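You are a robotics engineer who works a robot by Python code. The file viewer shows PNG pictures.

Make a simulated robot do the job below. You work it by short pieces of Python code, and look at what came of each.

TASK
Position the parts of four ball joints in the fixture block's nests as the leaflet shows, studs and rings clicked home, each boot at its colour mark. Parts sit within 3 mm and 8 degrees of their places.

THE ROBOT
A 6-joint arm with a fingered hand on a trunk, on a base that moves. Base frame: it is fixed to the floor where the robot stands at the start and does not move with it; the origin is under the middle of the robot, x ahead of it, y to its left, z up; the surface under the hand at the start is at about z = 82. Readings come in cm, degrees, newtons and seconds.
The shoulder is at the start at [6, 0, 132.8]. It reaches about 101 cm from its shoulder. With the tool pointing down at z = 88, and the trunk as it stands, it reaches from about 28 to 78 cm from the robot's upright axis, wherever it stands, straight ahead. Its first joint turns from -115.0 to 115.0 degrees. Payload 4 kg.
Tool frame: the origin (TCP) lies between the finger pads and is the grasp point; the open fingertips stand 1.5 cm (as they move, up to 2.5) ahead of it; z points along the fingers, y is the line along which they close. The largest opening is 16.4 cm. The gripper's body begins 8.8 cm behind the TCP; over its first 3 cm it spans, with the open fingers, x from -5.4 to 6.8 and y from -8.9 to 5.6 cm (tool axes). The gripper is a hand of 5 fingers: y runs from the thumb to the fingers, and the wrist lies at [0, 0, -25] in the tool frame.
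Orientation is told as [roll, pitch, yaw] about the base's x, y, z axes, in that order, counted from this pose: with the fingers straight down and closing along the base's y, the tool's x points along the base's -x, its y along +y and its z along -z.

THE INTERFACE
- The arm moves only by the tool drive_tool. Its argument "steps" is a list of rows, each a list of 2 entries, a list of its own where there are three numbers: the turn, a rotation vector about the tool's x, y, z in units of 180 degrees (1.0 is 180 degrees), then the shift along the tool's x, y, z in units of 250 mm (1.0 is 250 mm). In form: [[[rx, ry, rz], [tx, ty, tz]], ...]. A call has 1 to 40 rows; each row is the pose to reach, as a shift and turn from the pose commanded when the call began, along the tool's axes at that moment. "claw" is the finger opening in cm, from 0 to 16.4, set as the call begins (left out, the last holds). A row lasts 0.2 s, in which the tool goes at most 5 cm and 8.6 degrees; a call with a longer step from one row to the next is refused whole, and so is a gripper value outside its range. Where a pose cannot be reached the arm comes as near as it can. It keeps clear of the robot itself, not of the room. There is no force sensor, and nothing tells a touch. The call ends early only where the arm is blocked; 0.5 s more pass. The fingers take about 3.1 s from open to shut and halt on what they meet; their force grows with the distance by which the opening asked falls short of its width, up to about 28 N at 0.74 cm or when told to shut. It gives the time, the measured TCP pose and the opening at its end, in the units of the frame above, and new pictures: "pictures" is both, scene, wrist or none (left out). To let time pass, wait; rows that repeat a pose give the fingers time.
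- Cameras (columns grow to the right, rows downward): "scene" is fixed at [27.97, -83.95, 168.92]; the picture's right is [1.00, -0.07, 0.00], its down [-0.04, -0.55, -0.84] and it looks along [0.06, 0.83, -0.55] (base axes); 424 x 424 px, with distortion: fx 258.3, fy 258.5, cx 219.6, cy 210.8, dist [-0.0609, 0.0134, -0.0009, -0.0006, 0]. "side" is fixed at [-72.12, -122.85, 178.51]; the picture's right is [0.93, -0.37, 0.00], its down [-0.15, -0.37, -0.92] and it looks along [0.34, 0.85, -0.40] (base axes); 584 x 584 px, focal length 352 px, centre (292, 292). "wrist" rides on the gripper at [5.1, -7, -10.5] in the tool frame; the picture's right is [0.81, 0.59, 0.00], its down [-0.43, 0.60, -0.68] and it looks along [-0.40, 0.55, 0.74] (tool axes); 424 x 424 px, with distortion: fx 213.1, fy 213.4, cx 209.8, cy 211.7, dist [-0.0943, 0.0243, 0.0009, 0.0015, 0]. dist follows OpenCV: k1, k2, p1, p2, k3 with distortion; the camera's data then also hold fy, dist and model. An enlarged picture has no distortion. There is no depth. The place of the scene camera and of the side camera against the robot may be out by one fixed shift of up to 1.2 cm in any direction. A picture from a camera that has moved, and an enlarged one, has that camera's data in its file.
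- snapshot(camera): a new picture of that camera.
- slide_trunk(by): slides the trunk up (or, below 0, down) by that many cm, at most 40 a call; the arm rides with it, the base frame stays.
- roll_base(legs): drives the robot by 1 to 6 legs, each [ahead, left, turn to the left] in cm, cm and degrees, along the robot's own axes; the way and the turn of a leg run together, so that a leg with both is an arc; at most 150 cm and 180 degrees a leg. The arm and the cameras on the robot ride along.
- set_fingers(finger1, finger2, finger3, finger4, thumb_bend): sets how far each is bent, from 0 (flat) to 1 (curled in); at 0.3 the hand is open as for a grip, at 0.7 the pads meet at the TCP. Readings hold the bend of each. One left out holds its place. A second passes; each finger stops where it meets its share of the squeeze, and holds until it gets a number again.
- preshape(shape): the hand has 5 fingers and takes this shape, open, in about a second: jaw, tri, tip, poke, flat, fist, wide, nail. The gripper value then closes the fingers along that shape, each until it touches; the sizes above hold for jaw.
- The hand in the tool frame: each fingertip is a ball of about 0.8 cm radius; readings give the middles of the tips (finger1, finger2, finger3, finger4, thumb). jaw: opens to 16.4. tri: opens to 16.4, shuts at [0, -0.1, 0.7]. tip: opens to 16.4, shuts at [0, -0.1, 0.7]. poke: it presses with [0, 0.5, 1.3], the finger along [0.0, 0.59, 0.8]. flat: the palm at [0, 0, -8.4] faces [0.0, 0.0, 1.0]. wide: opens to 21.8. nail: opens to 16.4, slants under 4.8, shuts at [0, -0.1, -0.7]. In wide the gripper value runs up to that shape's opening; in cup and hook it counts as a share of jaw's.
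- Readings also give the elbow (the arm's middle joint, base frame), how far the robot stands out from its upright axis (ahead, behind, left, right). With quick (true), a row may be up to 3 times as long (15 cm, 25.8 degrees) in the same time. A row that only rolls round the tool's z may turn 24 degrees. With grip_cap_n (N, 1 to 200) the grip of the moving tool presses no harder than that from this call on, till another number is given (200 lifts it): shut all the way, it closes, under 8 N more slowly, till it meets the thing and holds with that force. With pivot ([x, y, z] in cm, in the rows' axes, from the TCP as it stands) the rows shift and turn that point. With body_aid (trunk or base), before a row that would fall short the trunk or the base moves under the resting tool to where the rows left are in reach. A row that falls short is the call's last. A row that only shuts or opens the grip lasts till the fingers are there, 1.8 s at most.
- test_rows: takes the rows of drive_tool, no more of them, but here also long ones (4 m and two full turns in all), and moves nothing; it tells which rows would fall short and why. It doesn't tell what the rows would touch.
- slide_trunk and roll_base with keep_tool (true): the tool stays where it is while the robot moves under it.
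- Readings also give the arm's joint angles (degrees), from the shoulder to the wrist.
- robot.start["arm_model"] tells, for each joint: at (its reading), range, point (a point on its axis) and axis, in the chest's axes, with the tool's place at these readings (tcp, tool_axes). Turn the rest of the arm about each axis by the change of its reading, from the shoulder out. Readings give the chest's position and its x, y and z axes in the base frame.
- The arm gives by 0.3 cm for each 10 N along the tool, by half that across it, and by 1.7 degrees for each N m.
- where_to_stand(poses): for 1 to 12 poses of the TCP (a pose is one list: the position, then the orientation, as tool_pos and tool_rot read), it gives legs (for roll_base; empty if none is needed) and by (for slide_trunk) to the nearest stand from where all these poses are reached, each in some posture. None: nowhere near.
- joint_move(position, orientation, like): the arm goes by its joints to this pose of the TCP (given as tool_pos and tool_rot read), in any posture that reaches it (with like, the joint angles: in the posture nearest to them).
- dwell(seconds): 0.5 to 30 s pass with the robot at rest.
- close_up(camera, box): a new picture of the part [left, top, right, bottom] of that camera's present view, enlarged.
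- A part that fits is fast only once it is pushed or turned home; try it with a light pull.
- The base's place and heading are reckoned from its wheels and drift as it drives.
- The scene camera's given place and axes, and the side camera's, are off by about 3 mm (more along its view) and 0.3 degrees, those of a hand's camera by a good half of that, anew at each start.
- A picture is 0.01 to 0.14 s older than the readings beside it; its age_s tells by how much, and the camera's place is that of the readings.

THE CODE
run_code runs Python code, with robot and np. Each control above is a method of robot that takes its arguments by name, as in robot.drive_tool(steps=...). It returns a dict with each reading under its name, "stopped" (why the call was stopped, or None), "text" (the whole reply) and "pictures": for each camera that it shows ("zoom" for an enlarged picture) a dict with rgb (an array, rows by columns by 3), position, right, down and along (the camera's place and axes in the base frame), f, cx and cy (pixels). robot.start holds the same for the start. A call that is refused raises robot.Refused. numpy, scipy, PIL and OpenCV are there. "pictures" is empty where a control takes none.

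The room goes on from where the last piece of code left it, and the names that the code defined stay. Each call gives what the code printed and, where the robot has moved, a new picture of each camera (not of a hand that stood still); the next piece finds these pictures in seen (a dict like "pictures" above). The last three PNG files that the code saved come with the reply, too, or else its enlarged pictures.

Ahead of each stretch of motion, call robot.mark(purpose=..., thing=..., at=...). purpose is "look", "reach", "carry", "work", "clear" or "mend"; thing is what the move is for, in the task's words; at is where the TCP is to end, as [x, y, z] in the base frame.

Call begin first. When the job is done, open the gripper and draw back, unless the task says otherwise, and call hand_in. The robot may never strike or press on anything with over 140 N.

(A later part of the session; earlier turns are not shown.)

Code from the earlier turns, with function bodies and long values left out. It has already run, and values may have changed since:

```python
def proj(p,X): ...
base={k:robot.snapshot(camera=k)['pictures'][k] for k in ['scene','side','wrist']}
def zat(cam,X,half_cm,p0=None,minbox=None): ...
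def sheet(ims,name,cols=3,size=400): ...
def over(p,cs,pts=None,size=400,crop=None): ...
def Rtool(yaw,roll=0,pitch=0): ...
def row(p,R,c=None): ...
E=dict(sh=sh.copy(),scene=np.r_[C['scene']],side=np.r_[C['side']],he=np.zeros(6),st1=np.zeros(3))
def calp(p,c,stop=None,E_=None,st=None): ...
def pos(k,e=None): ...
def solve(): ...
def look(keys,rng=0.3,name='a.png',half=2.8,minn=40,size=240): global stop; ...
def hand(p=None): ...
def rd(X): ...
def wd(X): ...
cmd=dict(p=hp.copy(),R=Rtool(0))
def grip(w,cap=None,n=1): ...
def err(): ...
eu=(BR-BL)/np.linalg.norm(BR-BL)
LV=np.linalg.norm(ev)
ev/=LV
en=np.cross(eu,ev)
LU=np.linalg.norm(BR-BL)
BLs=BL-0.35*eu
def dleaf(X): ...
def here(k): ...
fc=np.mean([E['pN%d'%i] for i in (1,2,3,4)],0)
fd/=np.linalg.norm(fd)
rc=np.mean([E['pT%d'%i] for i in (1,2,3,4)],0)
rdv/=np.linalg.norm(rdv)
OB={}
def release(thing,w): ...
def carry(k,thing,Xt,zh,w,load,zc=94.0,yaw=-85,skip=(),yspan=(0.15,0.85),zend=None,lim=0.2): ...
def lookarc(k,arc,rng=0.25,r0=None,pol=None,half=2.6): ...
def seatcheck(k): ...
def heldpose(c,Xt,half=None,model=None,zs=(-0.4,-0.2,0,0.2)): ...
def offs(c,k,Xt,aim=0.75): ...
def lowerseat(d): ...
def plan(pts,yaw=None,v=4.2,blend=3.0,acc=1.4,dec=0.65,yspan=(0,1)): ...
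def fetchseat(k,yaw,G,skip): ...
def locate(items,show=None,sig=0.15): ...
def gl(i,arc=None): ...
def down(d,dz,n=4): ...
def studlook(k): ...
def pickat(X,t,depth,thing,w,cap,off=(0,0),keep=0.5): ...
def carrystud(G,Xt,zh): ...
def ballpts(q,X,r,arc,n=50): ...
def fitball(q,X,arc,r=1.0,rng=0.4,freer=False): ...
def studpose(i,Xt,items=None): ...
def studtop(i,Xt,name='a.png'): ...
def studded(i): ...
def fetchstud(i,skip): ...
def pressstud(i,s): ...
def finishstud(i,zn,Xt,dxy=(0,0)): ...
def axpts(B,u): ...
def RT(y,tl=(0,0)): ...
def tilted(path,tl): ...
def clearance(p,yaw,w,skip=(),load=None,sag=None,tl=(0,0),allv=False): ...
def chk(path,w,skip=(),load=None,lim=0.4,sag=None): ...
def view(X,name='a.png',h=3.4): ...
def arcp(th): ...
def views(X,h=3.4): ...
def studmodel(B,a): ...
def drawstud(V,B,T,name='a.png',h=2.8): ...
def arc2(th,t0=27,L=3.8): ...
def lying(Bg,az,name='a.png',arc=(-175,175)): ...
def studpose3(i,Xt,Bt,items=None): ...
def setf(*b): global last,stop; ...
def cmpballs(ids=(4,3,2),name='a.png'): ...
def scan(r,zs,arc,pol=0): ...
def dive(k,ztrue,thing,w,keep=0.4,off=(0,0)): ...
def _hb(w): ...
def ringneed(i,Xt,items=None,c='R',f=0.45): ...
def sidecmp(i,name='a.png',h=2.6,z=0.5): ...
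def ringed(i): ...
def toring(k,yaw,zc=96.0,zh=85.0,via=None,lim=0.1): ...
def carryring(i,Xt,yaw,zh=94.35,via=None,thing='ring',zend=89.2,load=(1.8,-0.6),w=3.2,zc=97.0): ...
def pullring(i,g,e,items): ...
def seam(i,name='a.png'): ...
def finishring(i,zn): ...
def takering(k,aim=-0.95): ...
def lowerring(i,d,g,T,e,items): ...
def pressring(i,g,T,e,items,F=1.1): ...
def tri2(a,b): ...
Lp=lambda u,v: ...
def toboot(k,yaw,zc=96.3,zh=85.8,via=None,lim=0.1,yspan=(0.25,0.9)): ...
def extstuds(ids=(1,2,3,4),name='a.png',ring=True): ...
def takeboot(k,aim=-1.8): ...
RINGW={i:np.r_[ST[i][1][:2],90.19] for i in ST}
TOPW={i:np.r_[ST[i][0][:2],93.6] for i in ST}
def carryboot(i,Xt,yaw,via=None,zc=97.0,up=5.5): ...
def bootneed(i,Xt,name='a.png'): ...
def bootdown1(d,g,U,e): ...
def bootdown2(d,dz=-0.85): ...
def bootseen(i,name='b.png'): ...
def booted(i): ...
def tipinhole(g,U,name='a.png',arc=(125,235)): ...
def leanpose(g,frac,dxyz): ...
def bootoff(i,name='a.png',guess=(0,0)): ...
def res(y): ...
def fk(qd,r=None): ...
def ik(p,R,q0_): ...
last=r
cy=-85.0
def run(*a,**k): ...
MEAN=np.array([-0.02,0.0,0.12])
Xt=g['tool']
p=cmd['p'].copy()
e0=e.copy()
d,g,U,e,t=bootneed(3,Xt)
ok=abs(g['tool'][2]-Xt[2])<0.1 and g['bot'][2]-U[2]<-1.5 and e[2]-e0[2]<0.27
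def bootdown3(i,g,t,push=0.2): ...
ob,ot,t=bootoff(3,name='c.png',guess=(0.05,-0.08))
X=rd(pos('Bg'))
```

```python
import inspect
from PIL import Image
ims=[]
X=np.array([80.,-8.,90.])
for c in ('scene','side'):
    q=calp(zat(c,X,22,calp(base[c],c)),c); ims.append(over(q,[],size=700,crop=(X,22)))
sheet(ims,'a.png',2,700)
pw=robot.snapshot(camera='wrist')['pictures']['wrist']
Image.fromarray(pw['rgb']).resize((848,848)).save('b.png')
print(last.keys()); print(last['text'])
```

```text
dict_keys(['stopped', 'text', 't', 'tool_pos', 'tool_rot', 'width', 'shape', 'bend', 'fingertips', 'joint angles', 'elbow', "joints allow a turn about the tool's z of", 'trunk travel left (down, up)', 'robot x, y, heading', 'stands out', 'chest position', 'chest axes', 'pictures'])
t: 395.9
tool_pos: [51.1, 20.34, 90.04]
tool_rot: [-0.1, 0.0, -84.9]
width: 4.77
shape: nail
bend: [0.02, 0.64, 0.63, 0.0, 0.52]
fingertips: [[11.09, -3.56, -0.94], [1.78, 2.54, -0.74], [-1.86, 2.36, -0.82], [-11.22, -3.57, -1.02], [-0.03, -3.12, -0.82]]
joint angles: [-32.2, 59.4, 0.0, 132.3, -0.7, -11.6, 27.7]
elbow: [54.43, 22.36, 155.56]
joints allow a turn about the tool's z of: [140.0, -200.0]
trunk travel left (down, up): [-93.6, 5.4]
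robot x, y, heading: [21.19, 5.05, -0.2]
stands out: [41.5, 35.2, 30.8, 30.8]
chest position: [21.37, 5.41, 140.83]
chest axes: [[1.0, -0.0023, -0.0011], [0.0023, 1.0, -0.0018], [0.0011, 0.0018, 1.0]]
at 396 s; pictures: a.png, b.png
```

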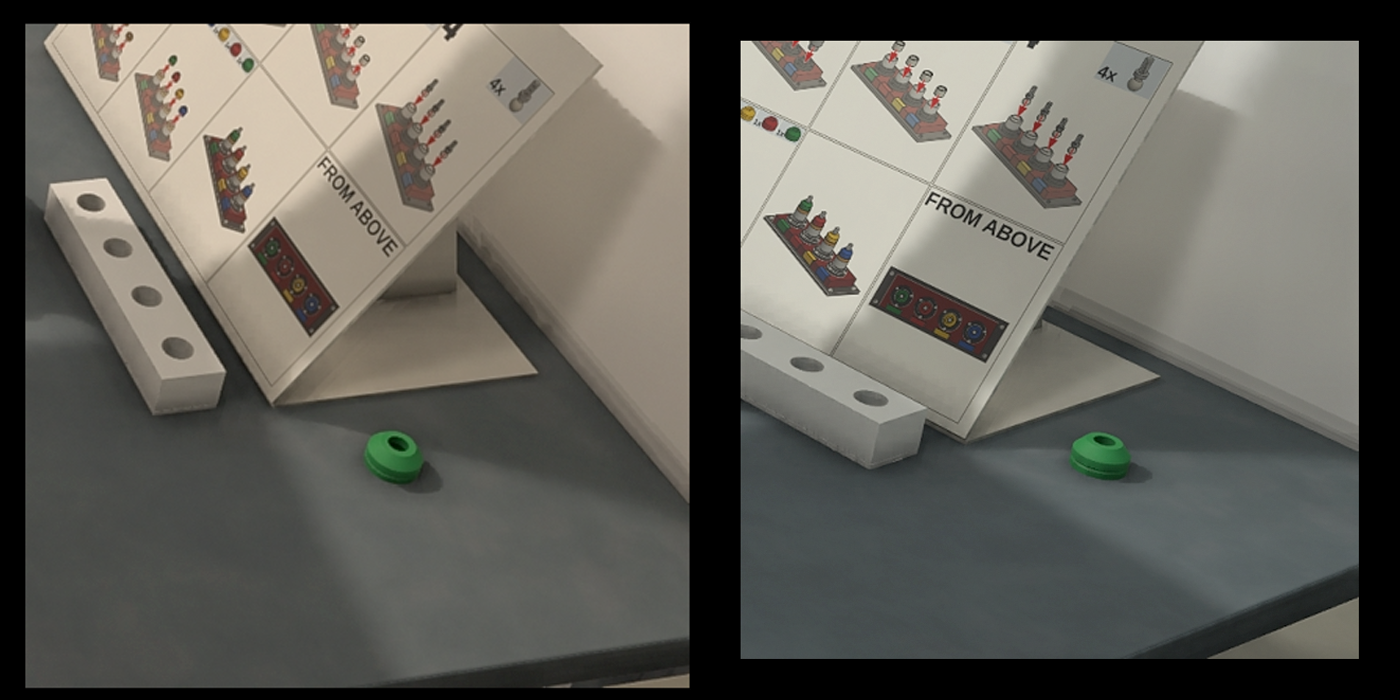

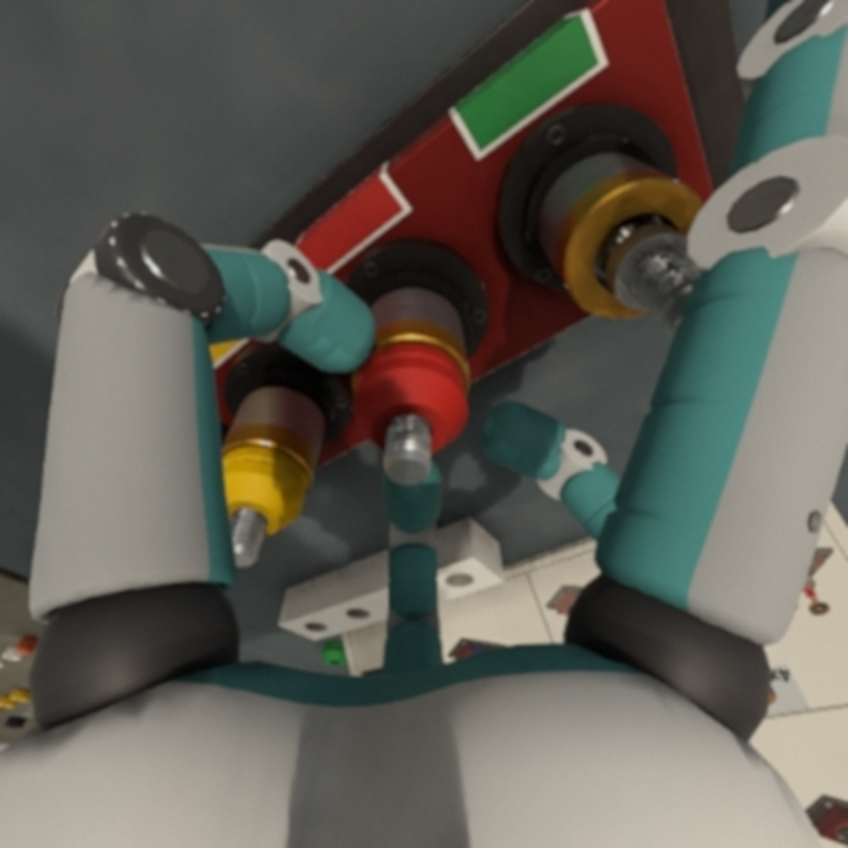

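```python
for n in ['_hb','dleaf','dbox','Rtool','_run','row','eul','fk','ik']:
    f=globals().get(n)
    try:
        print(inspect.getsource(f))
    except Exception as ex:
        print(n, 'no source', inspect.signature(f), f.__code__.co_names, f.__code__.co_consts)
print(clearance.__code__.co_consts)
print(fc,fd,rc,rdv)
Xg=rd(pos('Bg')); print(Xg)
print(clearance(np.r_[Xg[:2],82.3],-65,4.7,['Bg'],None,None,(0,0),True))
```

```text
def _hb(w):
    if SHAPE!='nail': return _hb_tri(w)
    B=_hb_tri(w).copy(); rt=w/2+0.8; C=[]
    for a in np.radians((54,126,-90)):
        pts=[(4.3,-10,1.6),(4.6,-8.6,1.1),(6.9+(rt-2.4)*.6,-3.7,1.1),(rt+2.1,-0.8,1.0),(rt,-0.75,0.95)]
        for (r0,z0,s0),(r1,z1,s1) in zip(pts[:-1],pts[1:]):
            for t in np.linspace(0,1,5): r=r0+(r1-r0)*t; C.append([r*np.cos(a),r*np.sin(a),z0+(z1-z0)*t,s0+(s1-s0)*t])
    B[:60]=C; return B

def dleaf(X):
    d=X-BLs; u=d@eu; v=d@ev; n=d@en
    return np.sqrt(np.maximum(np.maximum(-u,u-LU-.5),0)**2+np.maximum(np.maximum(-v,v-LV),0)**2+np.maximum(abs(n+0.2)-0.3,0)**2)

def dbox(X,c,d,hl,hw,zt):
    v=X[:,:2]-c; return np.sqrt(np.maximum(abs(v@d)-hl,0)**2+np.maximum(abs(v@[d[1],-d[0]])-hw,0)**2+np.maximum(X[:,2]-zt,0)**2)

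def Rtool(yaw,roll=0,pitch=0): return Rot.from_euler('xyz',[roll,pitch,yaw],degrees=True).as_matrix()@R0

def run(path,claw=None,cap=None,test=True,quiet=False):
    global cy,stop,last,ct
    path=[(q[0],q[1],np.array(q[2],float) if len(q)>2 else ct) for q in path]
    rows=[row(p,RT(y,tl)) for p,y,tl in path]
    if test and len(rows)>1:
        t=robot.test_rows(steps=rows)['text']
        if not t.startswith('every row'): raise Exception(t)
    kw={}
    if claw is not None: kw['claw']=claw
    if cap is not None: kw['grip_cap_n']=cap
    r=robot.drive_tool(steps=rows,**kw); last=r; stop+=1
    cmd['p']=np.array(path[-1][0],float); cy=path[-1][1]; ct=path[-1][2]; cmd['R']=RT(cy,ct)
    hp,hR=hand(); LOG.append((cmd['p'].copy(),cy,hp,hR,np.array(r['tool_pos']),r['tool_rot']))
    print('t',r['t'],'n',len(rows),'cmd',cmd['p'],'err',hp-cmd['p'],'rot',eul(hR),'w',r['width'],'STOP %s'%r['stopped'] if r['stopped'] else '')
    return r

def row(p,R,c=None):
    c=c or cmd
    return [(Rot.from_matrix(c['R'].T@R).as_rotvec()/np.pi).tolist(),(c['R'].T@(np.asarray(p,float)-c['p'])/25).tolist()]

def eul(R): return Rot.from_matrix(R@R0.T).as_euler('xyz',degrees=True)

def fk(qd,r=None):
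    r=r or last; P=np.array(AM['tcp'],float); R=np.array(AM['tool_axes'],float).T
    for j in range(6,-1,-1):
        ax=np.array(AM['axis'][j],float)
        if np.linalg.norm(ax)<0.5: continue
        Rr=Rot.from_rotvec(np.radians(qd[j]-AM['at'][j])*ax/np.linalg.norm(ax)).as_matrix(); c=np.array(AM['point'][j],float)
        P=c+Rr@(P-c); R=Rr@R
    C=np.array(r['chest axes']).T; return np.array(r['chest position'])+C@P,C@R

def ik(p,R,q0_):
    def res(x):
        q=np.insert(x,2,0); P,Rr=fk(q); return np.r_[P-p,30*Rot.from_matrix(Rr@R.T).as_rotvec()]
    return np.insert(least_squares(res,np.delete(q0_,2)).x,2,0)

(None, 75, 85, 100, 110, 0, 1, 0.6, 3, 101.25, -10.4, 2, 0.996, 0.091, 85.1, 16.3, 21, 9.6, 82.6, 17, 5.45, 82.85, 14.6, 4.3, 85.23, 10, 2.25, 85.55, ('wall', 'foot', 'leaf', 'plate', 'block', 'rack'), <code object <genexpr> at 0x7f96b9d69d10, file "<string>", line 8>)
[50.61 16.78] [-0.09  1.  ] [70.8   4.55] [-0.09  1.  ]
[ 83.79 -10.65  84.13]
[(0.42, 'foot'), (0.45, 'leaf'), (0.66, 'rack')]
at 396 s; pictures: none, as the robot has not moved
```

```python
print(BLs,eu,ev,en,LU,LV)
B=_hb(4.6); np.set_printoptions(suppress=True,linewidth=200)
def parts(p,yaw,w,tl=(0,0),sag=False):
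    B=_hb(w); X=wd(p)+B[:,:3]@RT(yaw,tl).T; d=dleaf(X)-B[:,3]; i=np.argmin(d); return i,B[i].round(1),d[i].round(2)
for yaw in (-55,-60,-65,-70,-75,-80):
    for roll in (0,4,7,10):
        p=np.r_[Xg[:2],82.3]
        print(yaw,roll,clearance(p,yaw,4.4,['Bg'],None,None,(roll,0),True),parts(p,yaw,4.4,(roll,0)),clearance(p,yaw,3.2,['Bg'],None,True,(roll,0),True))
```

```text
[73.79 36.35 82.78] [ 0.09 -1.   -0.  ] [0.51 0.05 0.86] [-0.86 -0.08  0.51] 41.99866783601594 29.823997347698523
-55 0 [(-0.85, 'rack'), (-0.17, 'leaf'), (0.13, 'foot')] (np.int64(0), array([  2.5,   3.5, -10. ,   1.6]), np.float64(-0.17)) [(-0.85, 'rack'), (-0.17, 'leaf'), (0.1, 'foot')]
-55 4 [(-0.9, 'rack'), (-0.02, 'leaf'), (0.31, 'foot')] (np.int64(0), array([  2.5,   3.5, -10. ,   1.6]), np.float64(-0.02)) [(-0.9, 'rack'), (-0.02, 'leaf'), (0.08, 'foot')]
-55 7 [(-0.93, 'rack'), (0.24, 'leaf'), (0.47, 'foot')] (np.int64(83), array([ 8.4, -2.7, -0.7,  1.1]), np.float64(0.12)) [(-0.93, 'rack'), (0.09, 'foot'), (0.12, 'leaf')]
-55 10 [(-0.95, 'rack'), (0.39, 'leaf'), (0.64, 'foot')] (np.int64(83), array([ 8.4, -2.7, -0.7,  1.1]), np.float64(0.16)) [(-0.95, 'rack'), (0.1, 'foot'), (0.16, 'leaf')]
-60 0 [(-0.12, 'rack'), (0.13, 'leaf'), (0.31, 'foot')] (np.int64(83), array([ 8.4, -2.7, -0.7,  1.1]), np.float64(-0.47)) [(-0.47, 'leaf'), (-0.4, 'foot'), (-0.12, 'rack')]
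-60 4 [(-0.18, 'rack'), (0.12, 'leaf'), (0.47, 'foot')] (np.int64(83), array([ 8.4, -2.7, -0.7,  1.1]), np.float64(-0.45)) [(-0.45, 'foot'), (-0.45, 'leaf'), (-0.18, 'rack')]
-60 7 [(-0.21, 'rack'), (0.31, 'leaf'), (0.61, 'foot')] (np.int64(83), array([ 8.4, -2.7, -0.7,  1.1]), np.float64(-0.41)) [(-0.45, 'foot'), (-0.41, 'leaf'), (-0.21, 'rack')]
-60 10 [(-0.23, 'rack'), (0.54, 'leaf'), (0.77, 'foot')] (np.int64(83), array([ 8.4, -2.7, -0.7,  1.1]), np.float64(-0.35)) [(-0.44, 'foot'), (-0.35, 'leaf'), (-0.23, 'rack')]
-65 0 [(0.45, 'leaf'), (0.53, 'foot'), (0.66, 'rack')] (np.int64(83), array([ 8.4, -2.7, -0.7,  1.1]), np.float64(-0.99)) [(-0.99, 'leaf'), (-0.83, 'foot'), (0.66, 'rack')]
-65 4 [(0.33, 'leaf'), (0.6, 'rack'), (0.67, 'foot')] (np.int64(83), array([ 8.4, -2.7, -0.7,  1.1]), np.float64(-1.03)) [(-1.03, 'leaf'), (-0.89, 'foot'), (0.6, 'rack')]
-65 7 [(0.41, 'leaf'), (0.57, 'rack'), (0.79, 'foot')] (np.int64(83), array([ 8.4, -2.7, -0.7,  1.1]), np.float64(-0.9)) [(-1.03, 'foot'), (-0.9, 'leaf'), (0.57, 'rack')]
-65 10 [(0.55, 'rack'), (0.59, 'leaf'), (0.77, 'foot')] (np.int64(83), array([ 8.4, -2.7, -0.7,  1.1]), np.float64(-0.76)) [(-1.03, 'foot'), (-0.76, 'leaf'), (0.55, 'rack')]
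-70 0 [(0.01, 'leaf'), (0.1, 'foot'), (1.5, 'rack')] (np.int64(82), array([ 8. , -2.6, -1.9,  1.1]), np.float64(-1.08)) [(-1.08, 'leaf'), (-1.05, 'foot'), (1.5, 'rack')]
-70 4 [(-0.02, 'leaf'), (0.02, 'foot'), (1.44, 'rack')] (np.int64(82), array([ 8. , -2.6, -1.9,  1.1]), np.float64(-1.08)) [(-1.08, 'leaf'), (-1.05, 'foot'), (1.44, 'rack')]
-70 7 [(-0.02, 'leaf'), (-0.01, 'foot'), (1.41, 'rack')] (np.int64(82), array([ 8. , -2.6, -1.9,  1.1]), np.float64(-1.08)) [(-1.08, 'leaf'), (-1.05, 'foot'), (1.41, 'rack')]
-70 10 [(-0.02, 'foot'), (0.01, 'leaf'), (1.39, 'rack')] (np.int64(82), array([ 8. , -2.6, -1.9,  1.1]), np.float64(-1.08)) [(-1.08, 'leaf'), (-1.06, 'foot'), (1.39, 'rack')]
-75 0 [(-0.75, 'leaf'), (-0.35, 'foot'), (2.39, 'rack')] (np.int64(81), array([ 7.6, -2.5, -3.1,  1.1]), np.float64(-1.09)) [(-1.09, 'leaf'), (-1.05, 'foot'), (2.39, 'rack')]
-75 4 [(-0.83, 'leaf'), (-0.6, 'foot'), (2.33, 'rack')] (np.int64(81), array([ 7.6, -2.5, -3.1,  1.1]), np.float64(-1.09)) [(-1.09, 'leaf'), (-1.05, 'foot'), (2.33, 'rack')]
-75 7 [(-0.9, 'leaf'), (-0.77, 'foot'), (2.3, 'rack')] (np.int64(81), array([ 7.6, -2.5, -3.1,  1.1]), np.float64(-1.09)) [(-1.09, 'leaf'), (-1.05, 'foot'), (2.3, 'rack')]
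-75 10 [(-0.9, 'foot'), (-0.83, 'leaf'), (2.27, 'rack')] (np.int64(82), array([ 8. , -2.6, -1.9,  1.1]), np.float64(-1.08)) [(-1.08, 'leaf'), (-1.06, 'foot'), (2.27, 'rack')]
-80 0 [(-1.08, 'leaf'), (-0.35, 'foot'), (3.32, 'rack')] (np.int64(79), array([ 7.2, -2.3, -4.3,  1.1]), np.float64(-1.1)) [(-1.1, 'leaf'), (-1.05, 'foot'), (3.32, 'rack')]
-80 4 [(-1.08, 'leaf'), (-0.61, 'foot'), (3.26, 'rack')] (np.int64(79), array([ 7.2, -2.3, -4.3,  1.1]), np.float64(-1.1)) [(-1.1, 'leaf'), (-1.05, 'foot'), (3.26, 'rack')]
-80 7 [(-1.08, 'leaf'), (-0.8, 'foot'), (3.22, 'rack')] (np.int64(81), array([ 7.6, -2.5, -3.1,  1.1]), np.float64(-1.09)) [(-1.09, 'leaf'), (-1.05, 'foot'), (3.22, 'rack')]
-80 10 [(-1.06, 'leaf'), (-1.0, 'foot'), (3.2, 'rack')] (np.int64(81), array([ 7.6, -2.5, -3.1,  1.1]), np.float64(-1.09)) [(-1.09, 'leaf'), (-1.06, 'foot'), (3.2, 'rack')]
at 396 s; pictures: none, as the robot has not moved
```

```python
eu2=np.r_[eu[:2],0]/np.linalg.norm(eu[:2])
print('boot to edge plane',(pos('Bg')-BLs)@eu-LU, eu)
th=np.radians(np.arange(0,360,6)); PAL=np.array([[5.6*np.cos(a),5.6*np.sin(a),z] for a in th for z in np.linspace(-13.5,-8.8,10)])
def palm(p,yaw,tl=(0,0)): return dleaf(wd(p)+PAL@RT(yaw,tl).T).min().round(2)
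for yaw in range(-20,70,5):
    out=[]
    for off,dz,w in ((0,0,4.6),(0.7,0,4.8),(0.7,0,3.3),(1.0,1,4.8),(1.3,2,4.8)):
        p=np.r_[Xg[:2],82.3+dz]+eu2*off
        out.append(clearance(p,yaw,w,['Bg'],None,w<4,(0,0))+(palm(p,yaw),))
    print(yaw,[(a,b,float(c)) for a,b,c in out])
```

```text
boot to edge plane 5.652757137571449 [ 0.09 -1.   -0.  ]
-20 [(-1.1, 'leaf', 0.0), (-0.87, 'leaf', 0.25), (-0.77, 'leaf', 0.25), (-0.87, 'leaf', 0.55), (-1.1, 'leaf', 0.89)]
-15 [(-1.1, 'leaf', 0.0), (-1.01, 'leaf', 0.25), (-0.8, 'leaf', 0.25), (-1.1, 'leaf', 0.55), (-1.1, 'leaf', 0.9)]
-10 [(-1.1, 'leaf', 0.0), (-1.1, 'leaf', 0.25), (-1.1, 'leaf', 0.25), (-1.1, 'leaf', 0.55), (-1.04, 'leaf', 0.91)]
-5 [(-1.1, 'leaf', 0.0), (-1.1, 'leaf', 0.25), (-1.1, 'leaf', 0.25), (-1.08, 'leaf', 0.56), (-0.75, 'leaf', 0.89)]
0 [(-1.08, 'leaf', 0.0), (-1.08, 'leaf', 0.25), (-1.1, 'leaf', 0.25), (-0.79, 'leaf', 0.56), (-0.24, 'leaf', 0.88)]
5 [(-1.08, 'leaf', 0.0), (-0.78, 'leaf', 0.25), (-0.61, 'leaf', 0.25), (-0.28, 'leaf', 0.55), (0.3, 'leaf', 0.88)]
10 [(-0.68, 'leaf', 0.0), (-0.28, 'leaf', 0.25), (-0.06, 'leaf', 0.25), (0.27, 'leaf', 0.55), (0.78, 'leaf', 0.89)]
15 [(-0.25, 'leaf', 0.0), (0.27, 'leaf', 0.25), (0.44, 'leaf', 0.25), (0.71, 'leaf', 0.55), (0.98, 'leaf', 0.9)]
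20 [(-0.34, 'leaf', 0.0), (0.32, 'leaf', 0.25), (0.32, 'leaf', 0.25), (0.53, 'leaf', 0.55), (0.82, 'leaf', 0.91)]
25 [(-0.55, 'leaf', 0.0), (0.13, 'leaf', 0.25), (0.13, 'leaf', 0.25), (0.41, 'leaf', 0.56), (0.48, 'leaf', 0.89)]
30 [(-0.67, 'leaf', 0.0), (0.03, 'leaf', 0.25), (0.03, 'leaf', 0.25), (0.24, 'leaf', 0.56), (0.2, 'leaf', 0.88)]
35 [(-0.73, 'leaf', 0.0), (-0.03, 'leaf', 0.25), (-0.03, 'leaf', 0.25), (-0.06, 'leaf', 0.55), (-0.22, 'leaf', 0.88)]
40 [(-0.75, 'leaf', 0.0), (-0.24, 'leaf', 0.25), (-0.16, 'leaf', 0.25), (-0.29, 'leaf', 0.55), (-0.56, 'leaf', 0.89)]
45 [(-0.83, 'leaf', 0.0), (-0.48, 'leaf', 0.25), (-0.37, 'leaf', 0.25), (-0.72, 'leaf', 0.55), (-0.68, 'leaf', 0.9)]
50 [(-1.1, 'leaf', 0.0), (-0.69, 'leaf', 0.25), (-0.64, 'leaf', 0.25), (-0.87, 'leaf', 0.55), (-1.1, 'leaf', 0.91)]
55 [(-1.1, 'leaf', 0.0), (-1.07, 'leaf', 0.25), (-0.85, 'leaf', 0.25), (-1.1, 'leaf', 0.56), (-1.1, 'leaf', 0.89)]
60 [(-1.1, 'leaf', 0.0), (-1.1, 'leaf', 0.25), (-1.04, 'leaf', 0.25), (-1.1, 'leaf', 0.56), (-1.08, 'leaf', 0.88)]
65 [(-1.1, 'leaf', 0.0), (-1.1, 'leaf', 0.25), (-1.06, 'leaf', 0.25), (-1.08, 'leaf', 0.55), (-0.9, 'leaf', 0.88)]
at 396 s; pictures: none, as the robot has not moved
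```

```python
YG=17.0; ty=Rtool(YG)[:,1]
for off,dz in ((4,3.5),(3,2.8),(2.45,2.2),(1.8,1.8),(1.3,1.5),(0.8,1.05),(0.55,0.5),(0.5,0)):
    p=np.r_[Xg[:2],82.3+dz]-ty*off
    print(off,dz,clearance(p,YG,4.8,(),None,None,(0,0),True),palm(p,YG))
P1=np.r_[Xg[:2],85.6]-ty*3.6; p=cmd['p'].copy()
path=plan([[p[0],p[1],97.0],[60,-2,97.0],[72,-17,94.5],[83.5,-18.5,88.5],P1],YG,yspan=(0.14,0.88),blend=5)
print(len(path))
for q,y in path: print(q.round(1),round(y),clearance(q,y,4.8,(),None,None,(0,0),True),palm(q,y))
print(robot.test_rows(steps=[row(q,RT(y)) for q,y in path])['text'])
```

```text
4 3.5 [(1.55, 'Bg'), (3.13, 'leaf'), (4.17, 'wall')] 3.49
3 2.8 [(0.78, 'Bg'), (2.45, 'leaf'), (4.01, 'foot')] 2.51
2.45 2.2 [(0.18, 'Bg'), (2.01, 'leaf'), (3.21, 'foot')] 1.95
1.8 1.8 [(-0.16, 'Bg'), (1.38, 'leaf'), (2.47, 'foot')] 1.31
1.3 1.5 [(-0.23, 'Bg'), (0.9, 'leaf'), (1.9, 'foot')] 0.82
0.8 1.05 [(-0.03, 'Bg'), (0.43, 'leaf'), (1.24, 'foot')] 0.33
0.55 0.5 [(0.15, 'Bg'), (0.25, 'leaf'), (0.7, 'foot')] 0.08
0.5 0 [(0.19, 'Bg'), (0.27, 'leaf'), (0.41, 'foot')] 0.03
22
[51.  20.2 90.7] -85 [(0.43, 'G3'), (1.55, 'G4'), (1.67, 'G1')] 24.86
[51.  20.2 92.9] -85 [(1.52, 'G3'), (2.59, 'G1'), (2.7, 'G4')] 25.95
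[51.4 19.1 95.9] -85 [(2.85, 'G3'), (3.26, 'G1'), (3.77, 'G4')] 27.19
[52.7 15.9 97. ] -83 [(3.62, 'G4'), (3.68, 'G2'), (3.71, 'G1')] 26.89
[54.1 12.5 97. ] -76 [(3.26, 'G2'), (4.24, 'G3'), (5.33, 'G1')] 25.97
[55.5  9.1 97. ] -68 [(3.14, 'G1'), (4.22, 'G3'), (5.49, 'G2')] 25.03
[56.9  5.7 97. ] -60 [(3.77, 'G1'), (4.03, 'G2'), (6.86, 'G3')] 24.1
[58.3  2.3 97. ] -52 [(4.64, 'G1'), (5.3, 'G2'), (10.36, 'N1')] 23.17
[59.9 -1.  96.9] -45 [(3.99, 'G1'), (8.63, 'G2'), (10.12, 'N1')] 21.99
[61.8 -4.1 96.6] -37 [(6.28, 'G1'), (10.74, 'N1'), (11.16, 'rack')] 20.41
[64.  -7.  96.2] -29 [(9.97, 'G1'), (10.45, 'rack'), (12.68, 'N1')] 18.5
[66.3 -9.9 95.7] -22 [(10.05, 'rack'), (11.97, 'leaf'), (13.92, 'G1')] 16.69
[ 68.6 -12.7  95.2] -14 [(10.18, 'rack'), (10.55, 'leaf'), (13.51, 'Bg')] 15.34
[ 71.1 -15.3  94.5] -6 [(9.34, 'leaf'), (10.14, 'rack'), (12.46, 'Bg')] 14.16
[ 74.1 -17.   93.3] 2 [(7.75, 'leaf'), (10.26, 'rack'), (10.3, 'Bg')] 12.47
[ 77.3 -17.7  91.7] 9 [(5.87, 'leaf'), (7.9, 'Bg'), (10.12, 'rack')] 10.37
[ 80.3 -18.   90.1] 16 [(4.67, 'leaf'), (5.89, 'Bg'), (9.09, 'wall')] 8.69
[ 82.7 -17.7  88.6] 17 [(4.21, 'leaf'), (4.26, 'Bg'), (6.72, 'wall')] 7.25
[ 84.  -16.5  87.3] 17 [(2.95, 'Bg'), (3.74, 'leaf'), (5.3, 'wall')] 5.69
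[ 84.5 -15.3  86.4] 17 [(2.08, 'Bg'), (3.28, 'leaf'), (4.71, 'wall')] 4.31
[ 84.7 -14.4  85.8] 17 [(1.54, 'Bg'), (2.97, 'leaf'), (4.39, 'wall')] 3.44
[ 84.8 -14.1  85.6] 17 [(1.3, 'Bg'), (2.82, 'leaf'), (4.25, 'wall')] 3.1
every row is in reach
fingertips at the last pose, as now bent (base frame): [[75.3, -20.8, 86.5], [82.4, -12.2, 86.4], [85.9, -11.2, 86.4], [96.6, -14.3, 86.6], [85.7, -17.0, 86.4]]
at 396 s; pictures: scene, wrist, side
```

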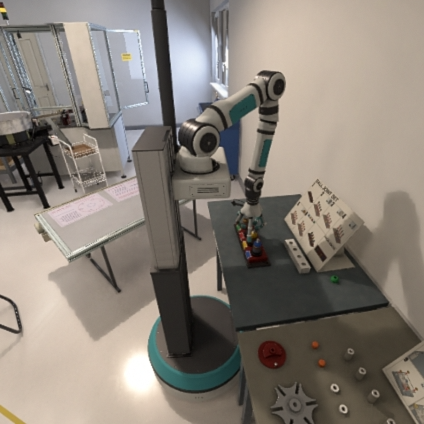

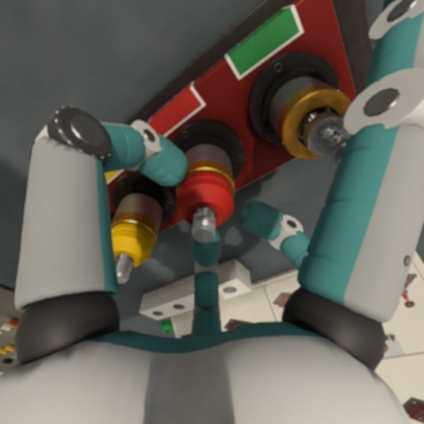

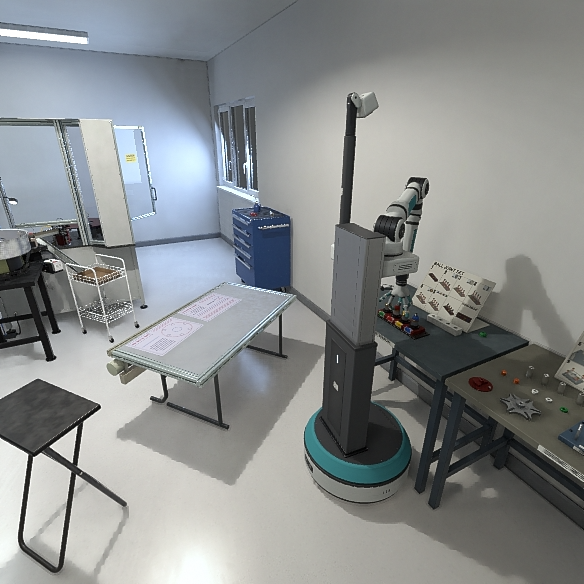

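```python
chk(path,4.7,(),None,0.1)
robot.mark(purpose='reach',thing='boot',at=[Xg[0],Xg[1]-0.5,82.3]); run(path)
print(last['fingertips'],last['joint angles'])
look(['Bg'],rng=0.5); solve(); print(pos('Bg'),rd(pos('Bg')),here('Bg'))
```

```text
least clearance (0.37, 'G3') at 0 of 22
t 401.3 n 22 cmd [ 84.84 -14.09  85.6 ] err [ 0.19  0.04 -0.1 ] rot [ 0.36 -0.14 16.81] w 4.77 
[[11.3, -3.68, -1.09], [1.78, 2.54, -0.74], [-1.88, 2.54, -0.77], [-11.37, -3.62, -1.18], [-0.03, -3.12, -0.82]] [18.6, 80.9, 0.0, 66.3, 0.4, 32.8, -125.8]
Bg d [0.06 0.12] r 0.623 n 63 
[ 83.39 -10.62  84.14] [ 83.79 -10.61  84.14] [ 83.82 -10.58  84.17]
at 401 s; pictures: scene, wrist, side, a.png
```

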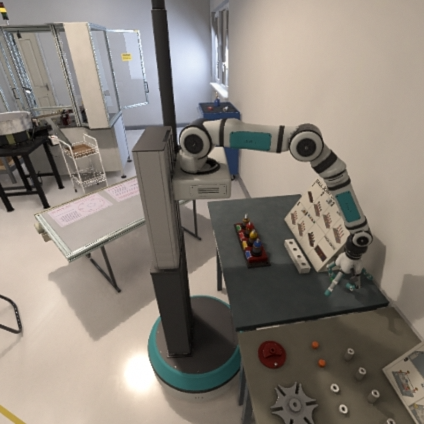

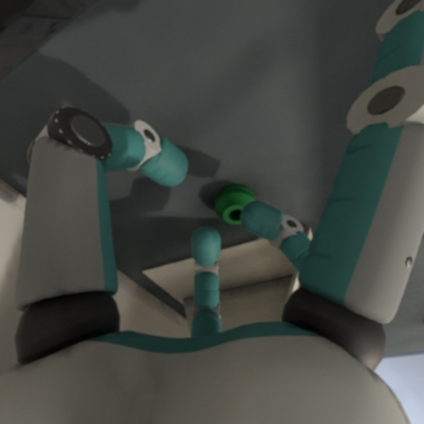

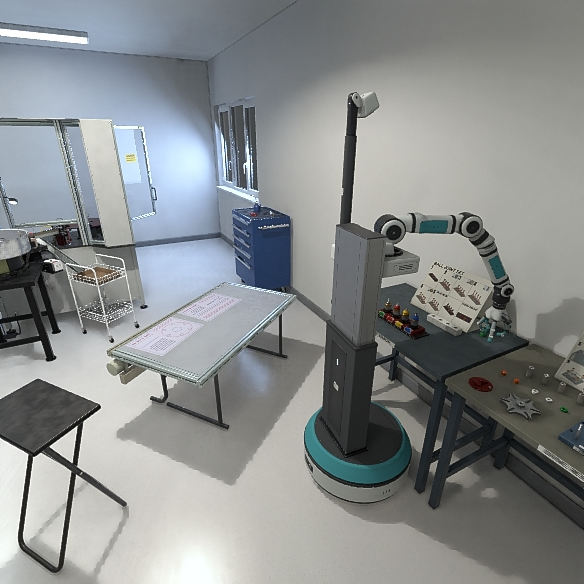

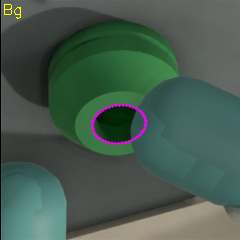

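```python
edge=np.array([BLs+eu*LU+ev*v for v in np.linspace(0,LV,60)])
foot=np.array([np.r_[(BLs+eu*LU)[:2]+np.array([0.996,0.091])*s,82.55] for s in np.linspace(0,17,30)])
p0=robot.snapshot(camera='wrist')['pictures']['wrist']; q0=calp(p0,'wrist',None,st=0)
Xc=rd(np.array([82,-5,85.])); q=calp(zat('wrist',Xc,11,q0),'wrist',None,st=0)
ims=[over(q,[],np.array([rd(x) for x in np.r_[edge[:22],foot]]),700,(Xc,11))]
hp,hR=hand(p0); Bh=_hb(4.7); 
for c in ('scene','side'):
    Xc2=np.array([84,-9,90.]); q=calp(zat(c,Xc2,14,calp(base[c],c)),c); ims.append(over(q,[],np.r_[edge,foot],700,(Xc2,14)))
sheet(ims,'a.png',3,660)
```

```text
Traceback (most recent call last):
  File "code213", line 6, in <module>
    ims=[over(q,[],np.array([rd(x) for x in np.r_[edge[:22],foot]]),700,(Xc,11))]
         ~~~~^^^^^^^^^^^^^^^^^^^^^^^^^^^^^^^^^^^^^^^^^^^^^^^^^^^^^^^^^^^^^^^^^^^
  File "code7", line 61, in over
    for u in (np.asarray(pts)-OFF-[x0,y0])*k: cv2.circle(im,(int(u[0]*16),int(u[1]*16)),30,(0,255,0),-1,cv2.LINE_AA,4)
              ~~~~~~~~~~~~~~~~~~~^~~~~~~~
ValueError: operands could not be broadcast together with shapes (52,3) (2,)
at 401 s; pictures: 2023_zoom.png
```

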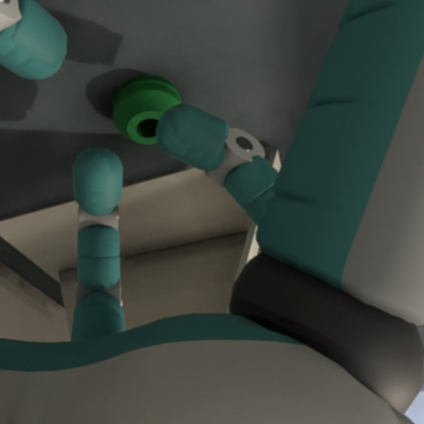

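```python
ims=[over(q,[],np.array([proj(q,rd(x)) for x in np.r_[edge[:22],foot]]),700,(Xc,11))]
for c in ('scene','side'):
    Xc2=np.array([84,-9,90.]); q2=calp(zat(c,Xc2,14,calp(base[c],c)),c); ims.append(over(q2,[],np.array([proj(q2,x) for x in np.r_[edge,foot]]),700,(Xc2,14)))
sheet(ims,'a.png',3,660)
```

```text
at 401 s; pictures: a.png
```

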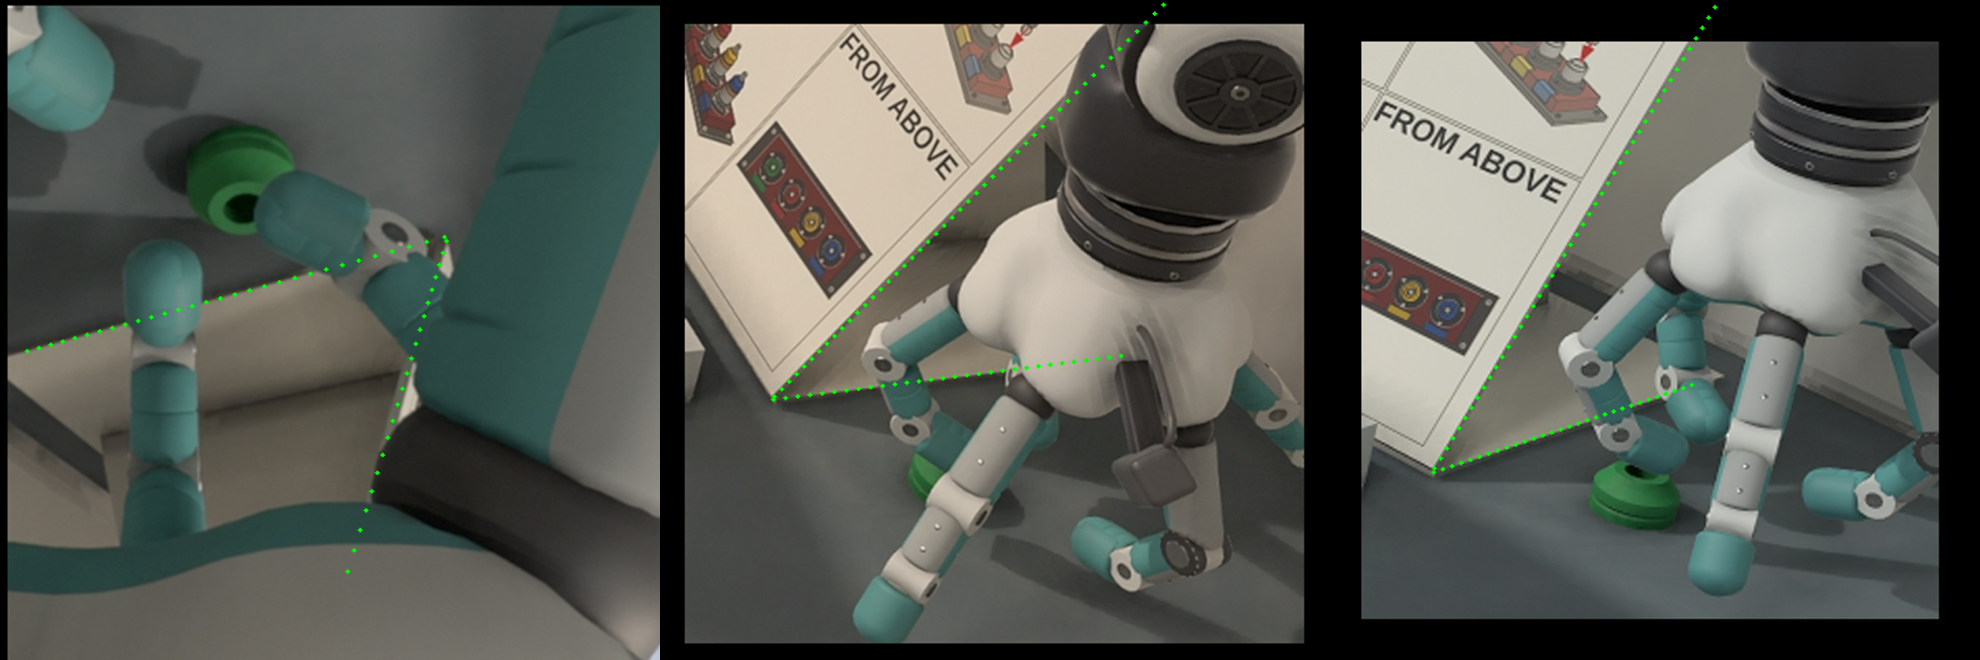

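```python
k='Bg'; X=here(k); t=X-rd(pos(k)); e=err()-t; e=0.8*e+0.2*MEAN
T0=np.r_[rd(pos(k))[:2],E['cB'][0]-1.8]-e-Rtool(cy)@np.array([-0.04,-0.08,0]); print(T0,e)
path=[(T0-ty*o+[0,0,dz],cy) for o,dz in ((3.1,3.0),(2.2,2.5),(1.35,1.9),(0.8,1.2),(0.55,0.55),(0.5,0.15),(0.5,0))]
for q_,y in path: print(q_,clearance(q_+e,y,4.77,(),None,None,(0,0),True),palm(q_+e,y))
robot.mark(purpose='reach',thing='boot',at=path[-1][0].tolist()); run(path)
hp,hR=hand(); g=heldpose('B',hR.T@(rd(pos(k))-hp),zs=(0,)); print(last['fingertips'])
ims=[g['im']]
for c in ('scene','side'):
    Xc2=np.array([83,-8,88.]); q2=calp(zat(c,Xc2,10,calp(base[c],c)),c); ims.append(over(q2,[],np.array([proj(q2,x) for x in edge[::3]]),700,(Xc2,10)))
sheet(ims,'a.png',3,660)
```

```text
[ 83.61 -10.55  82.42] [ 0.13  0.   -0.09]
[ 84.51 -13.51  85.42] [(1.02, 'Bg'), (2.36, 'leaf'), (4.19, 'foot')] 2.53
[ 84.25 -12.65  84.92] [(0.53, 'Bg'), (1.69, 'leaf'), (3.21, 'foot')] 1.65
[ 84.   -11.84  84.32] [(0.12, 'Bg'), (0.86, 'leaf'), (2.21, 'foot')] 0.82
[ 83.84 -11.31  83.62] [(0.07, 'Bg'), (0.33, 'leaf'), (1.33, 'foot')] 0.27
[ 83.77 -11.08  82.97] [(0.14, 'leaf'), (0.24, 'Bg'), (0.7, 'foot')] 0.01
[ 83.75 -11.03  82.57] [(0.16, 'leaf'), (0.28, 'Bg'), (0.43, 'foot')] 0.0
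[ 83.75 -11.03  82.42] [(0.19, 'leaf'), (0.28, 'Bg'), (0.37, 'foot')] 0.0
t 403.0 n 7 cmd [ 83.75 -11.03  82.42] err [ 0.07  0.03 -0.06] rot [ 0.25 -0.09 16.7 ] w 4.77 
held B top [ 83.79 -10.49  84.06] tool [-0.12  0.49 -1.7 ] lean deg [-0.18  0.05] bottom [ 83.8  -10.5   82.21] n 248/285 rms 0.25 [248]
[[11.3, -3.68, -1.09], [1.78, 2.54, -0.74], [-1.88, 2.54, -0.77], [-11.37, -3.62, -1.18], [-0.03, -3.12, -0.82]]
at 403 s; pictures: scene, wrist, side, a.png
```

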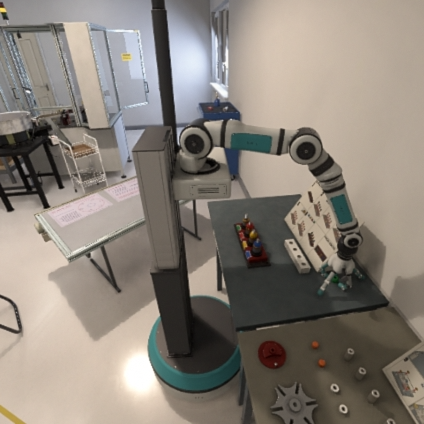

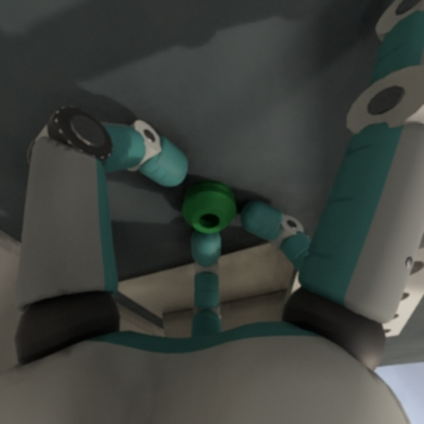

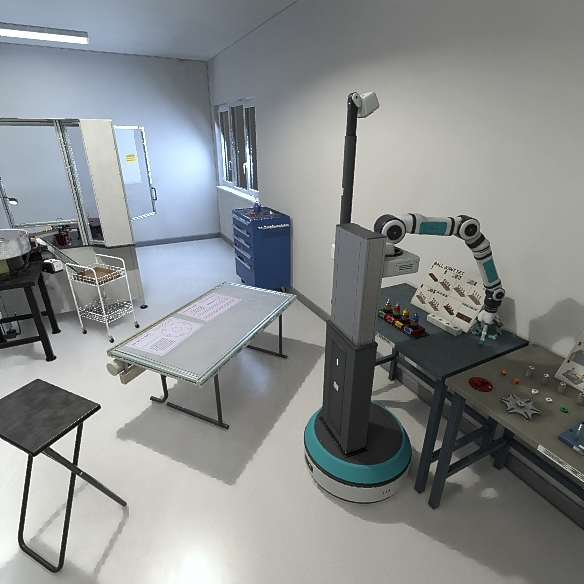

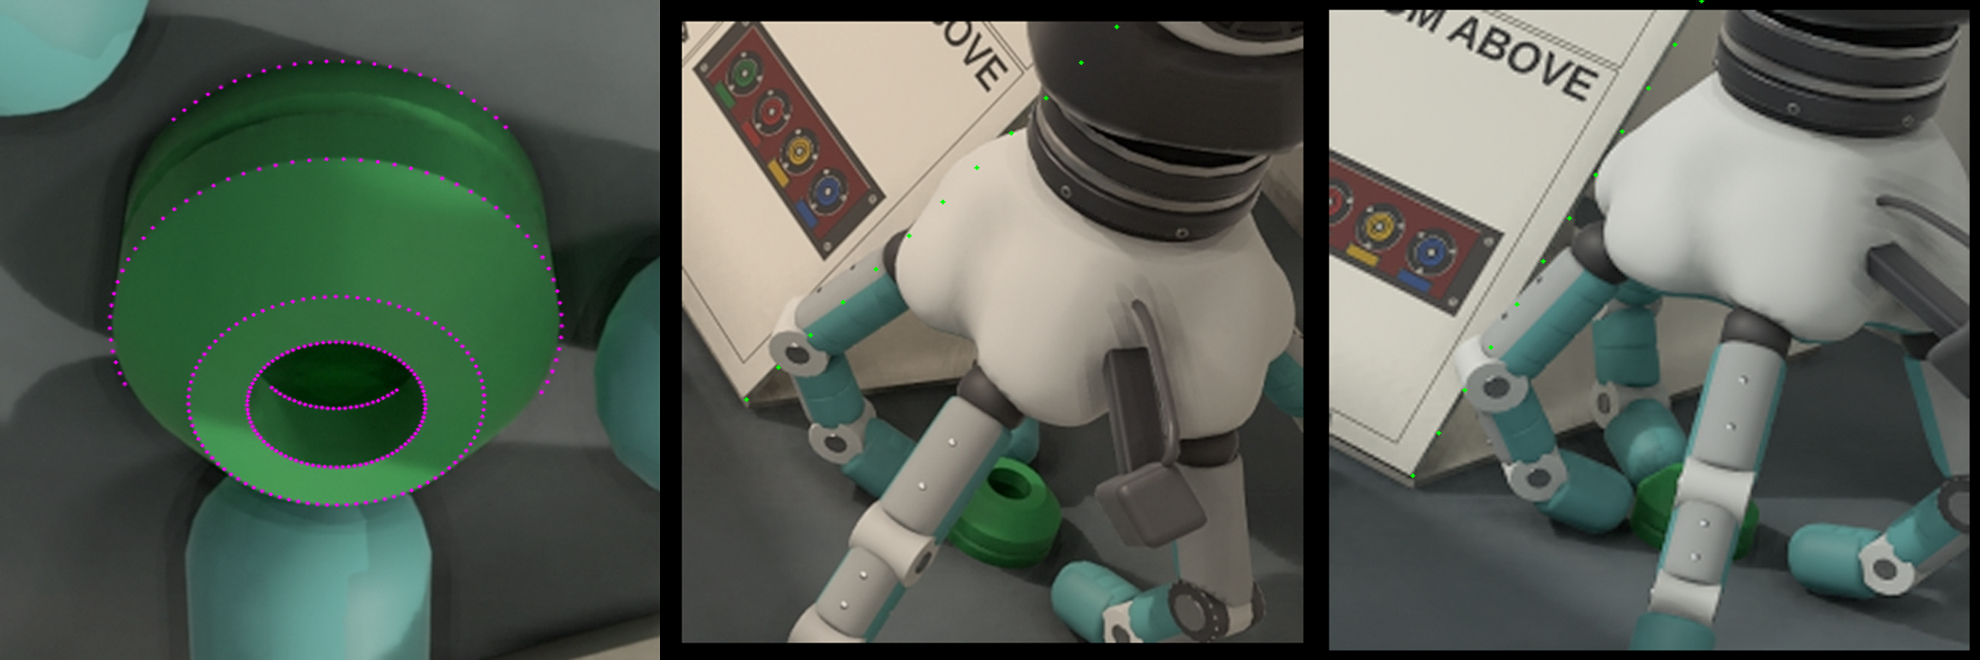

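```python
r=grip(0,cap=6); print(r['fingertips']); OB.pop('Bg',None)
g=heldpose('B',np.array([-0.05,0.05,-1.72]),zs=(-0.1,0,0.1)); sheet([g['im']],'a.png',1,500)
for yaw in (-97,-60,-45,-38,-31,-24,-15,40):
    print(yaw,clearance(np.r_[rd(RINGW[4])[:2],89.9],yaw,4.7,['G4'],None,None,(0,0),True),clearance(np.r_[rd(RINGW[4])[:2],89.9],yaw,3.2,['G4'],None,True,(0,0),True))
```

```text
t 404.7 n 1 cmd [ 83.75 -11.03  82.42] err [ 0.06  0.02 -0.04] rot [ 0.23 -0.11 16.7 ] w 2.99 
[[10.28, -3.41, -0.35], [1.29, 1.71, -0.87], [-1.31, 1.81, -0.83], [-10.22, -3.38, -0.29], [0.03, -2.29, -0.75]]
held B top [ 83.94 -11.19  84.14] tool [-0.07 -0.21 -1.76] lean deg [ 0.74 -1.53] bottom [ 83.92 -11.14  82.29] n 232/285 rms 0.25 [230, 229, 232]
-97 [(1.95, 'G3'), (3.02, 'N4'), (3.71, 'N3')] [(1.48, 'G3'), (2.61, 'N3'), (2.91, 'N4')]
-60 [(-0.05, 'G2'), (0.37, 'G3'), (3.02, 'N4')] [(-0.7, 'G3'), (-0.05, 'G2'), (1.53, 'N3')]
-45 [(1.71, 'G3'), (2.57, 'G2'), (3.02, 'N4')] [(0.54, 'G3'), (2.05, 'N3'), (2.57, 'G2')]
-38 [(2.04, 'G3'), (3.02, 'N4'), (3.72, 'N3')] [(1.37, 'G3'), (2.58, 'N3'), (2.91, 'N4')]
-31 [(1.41, 'G3'), (3.02, 'N4'), (3.4, 'N3')] [(1.45, 'G3'), (2.91, 'N4'), (3.13, 'N3')]
-24 [(0.7, 'G3'), (3.02, 'N4'), (3.14, 'N3')] [(0.84, 'G3'), (2.91, 'N4'), (3.24, 'N3')]
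-15 [(-0.18, 'G3'), (2.95, 'N3'), (3.03, 'N4')] [(0.1, 'G3'), (2.91, 'N4'), (3.05, 'N3')]
40 [(1.31, 'G3'), (3.03, 'N4'), (3.38, 'N3')] [(1.37, 'G3'), (2.91, 'N4'), (3.16, 'N3')]
at 405 s; pictures: scene, wrist, side, a.png
```

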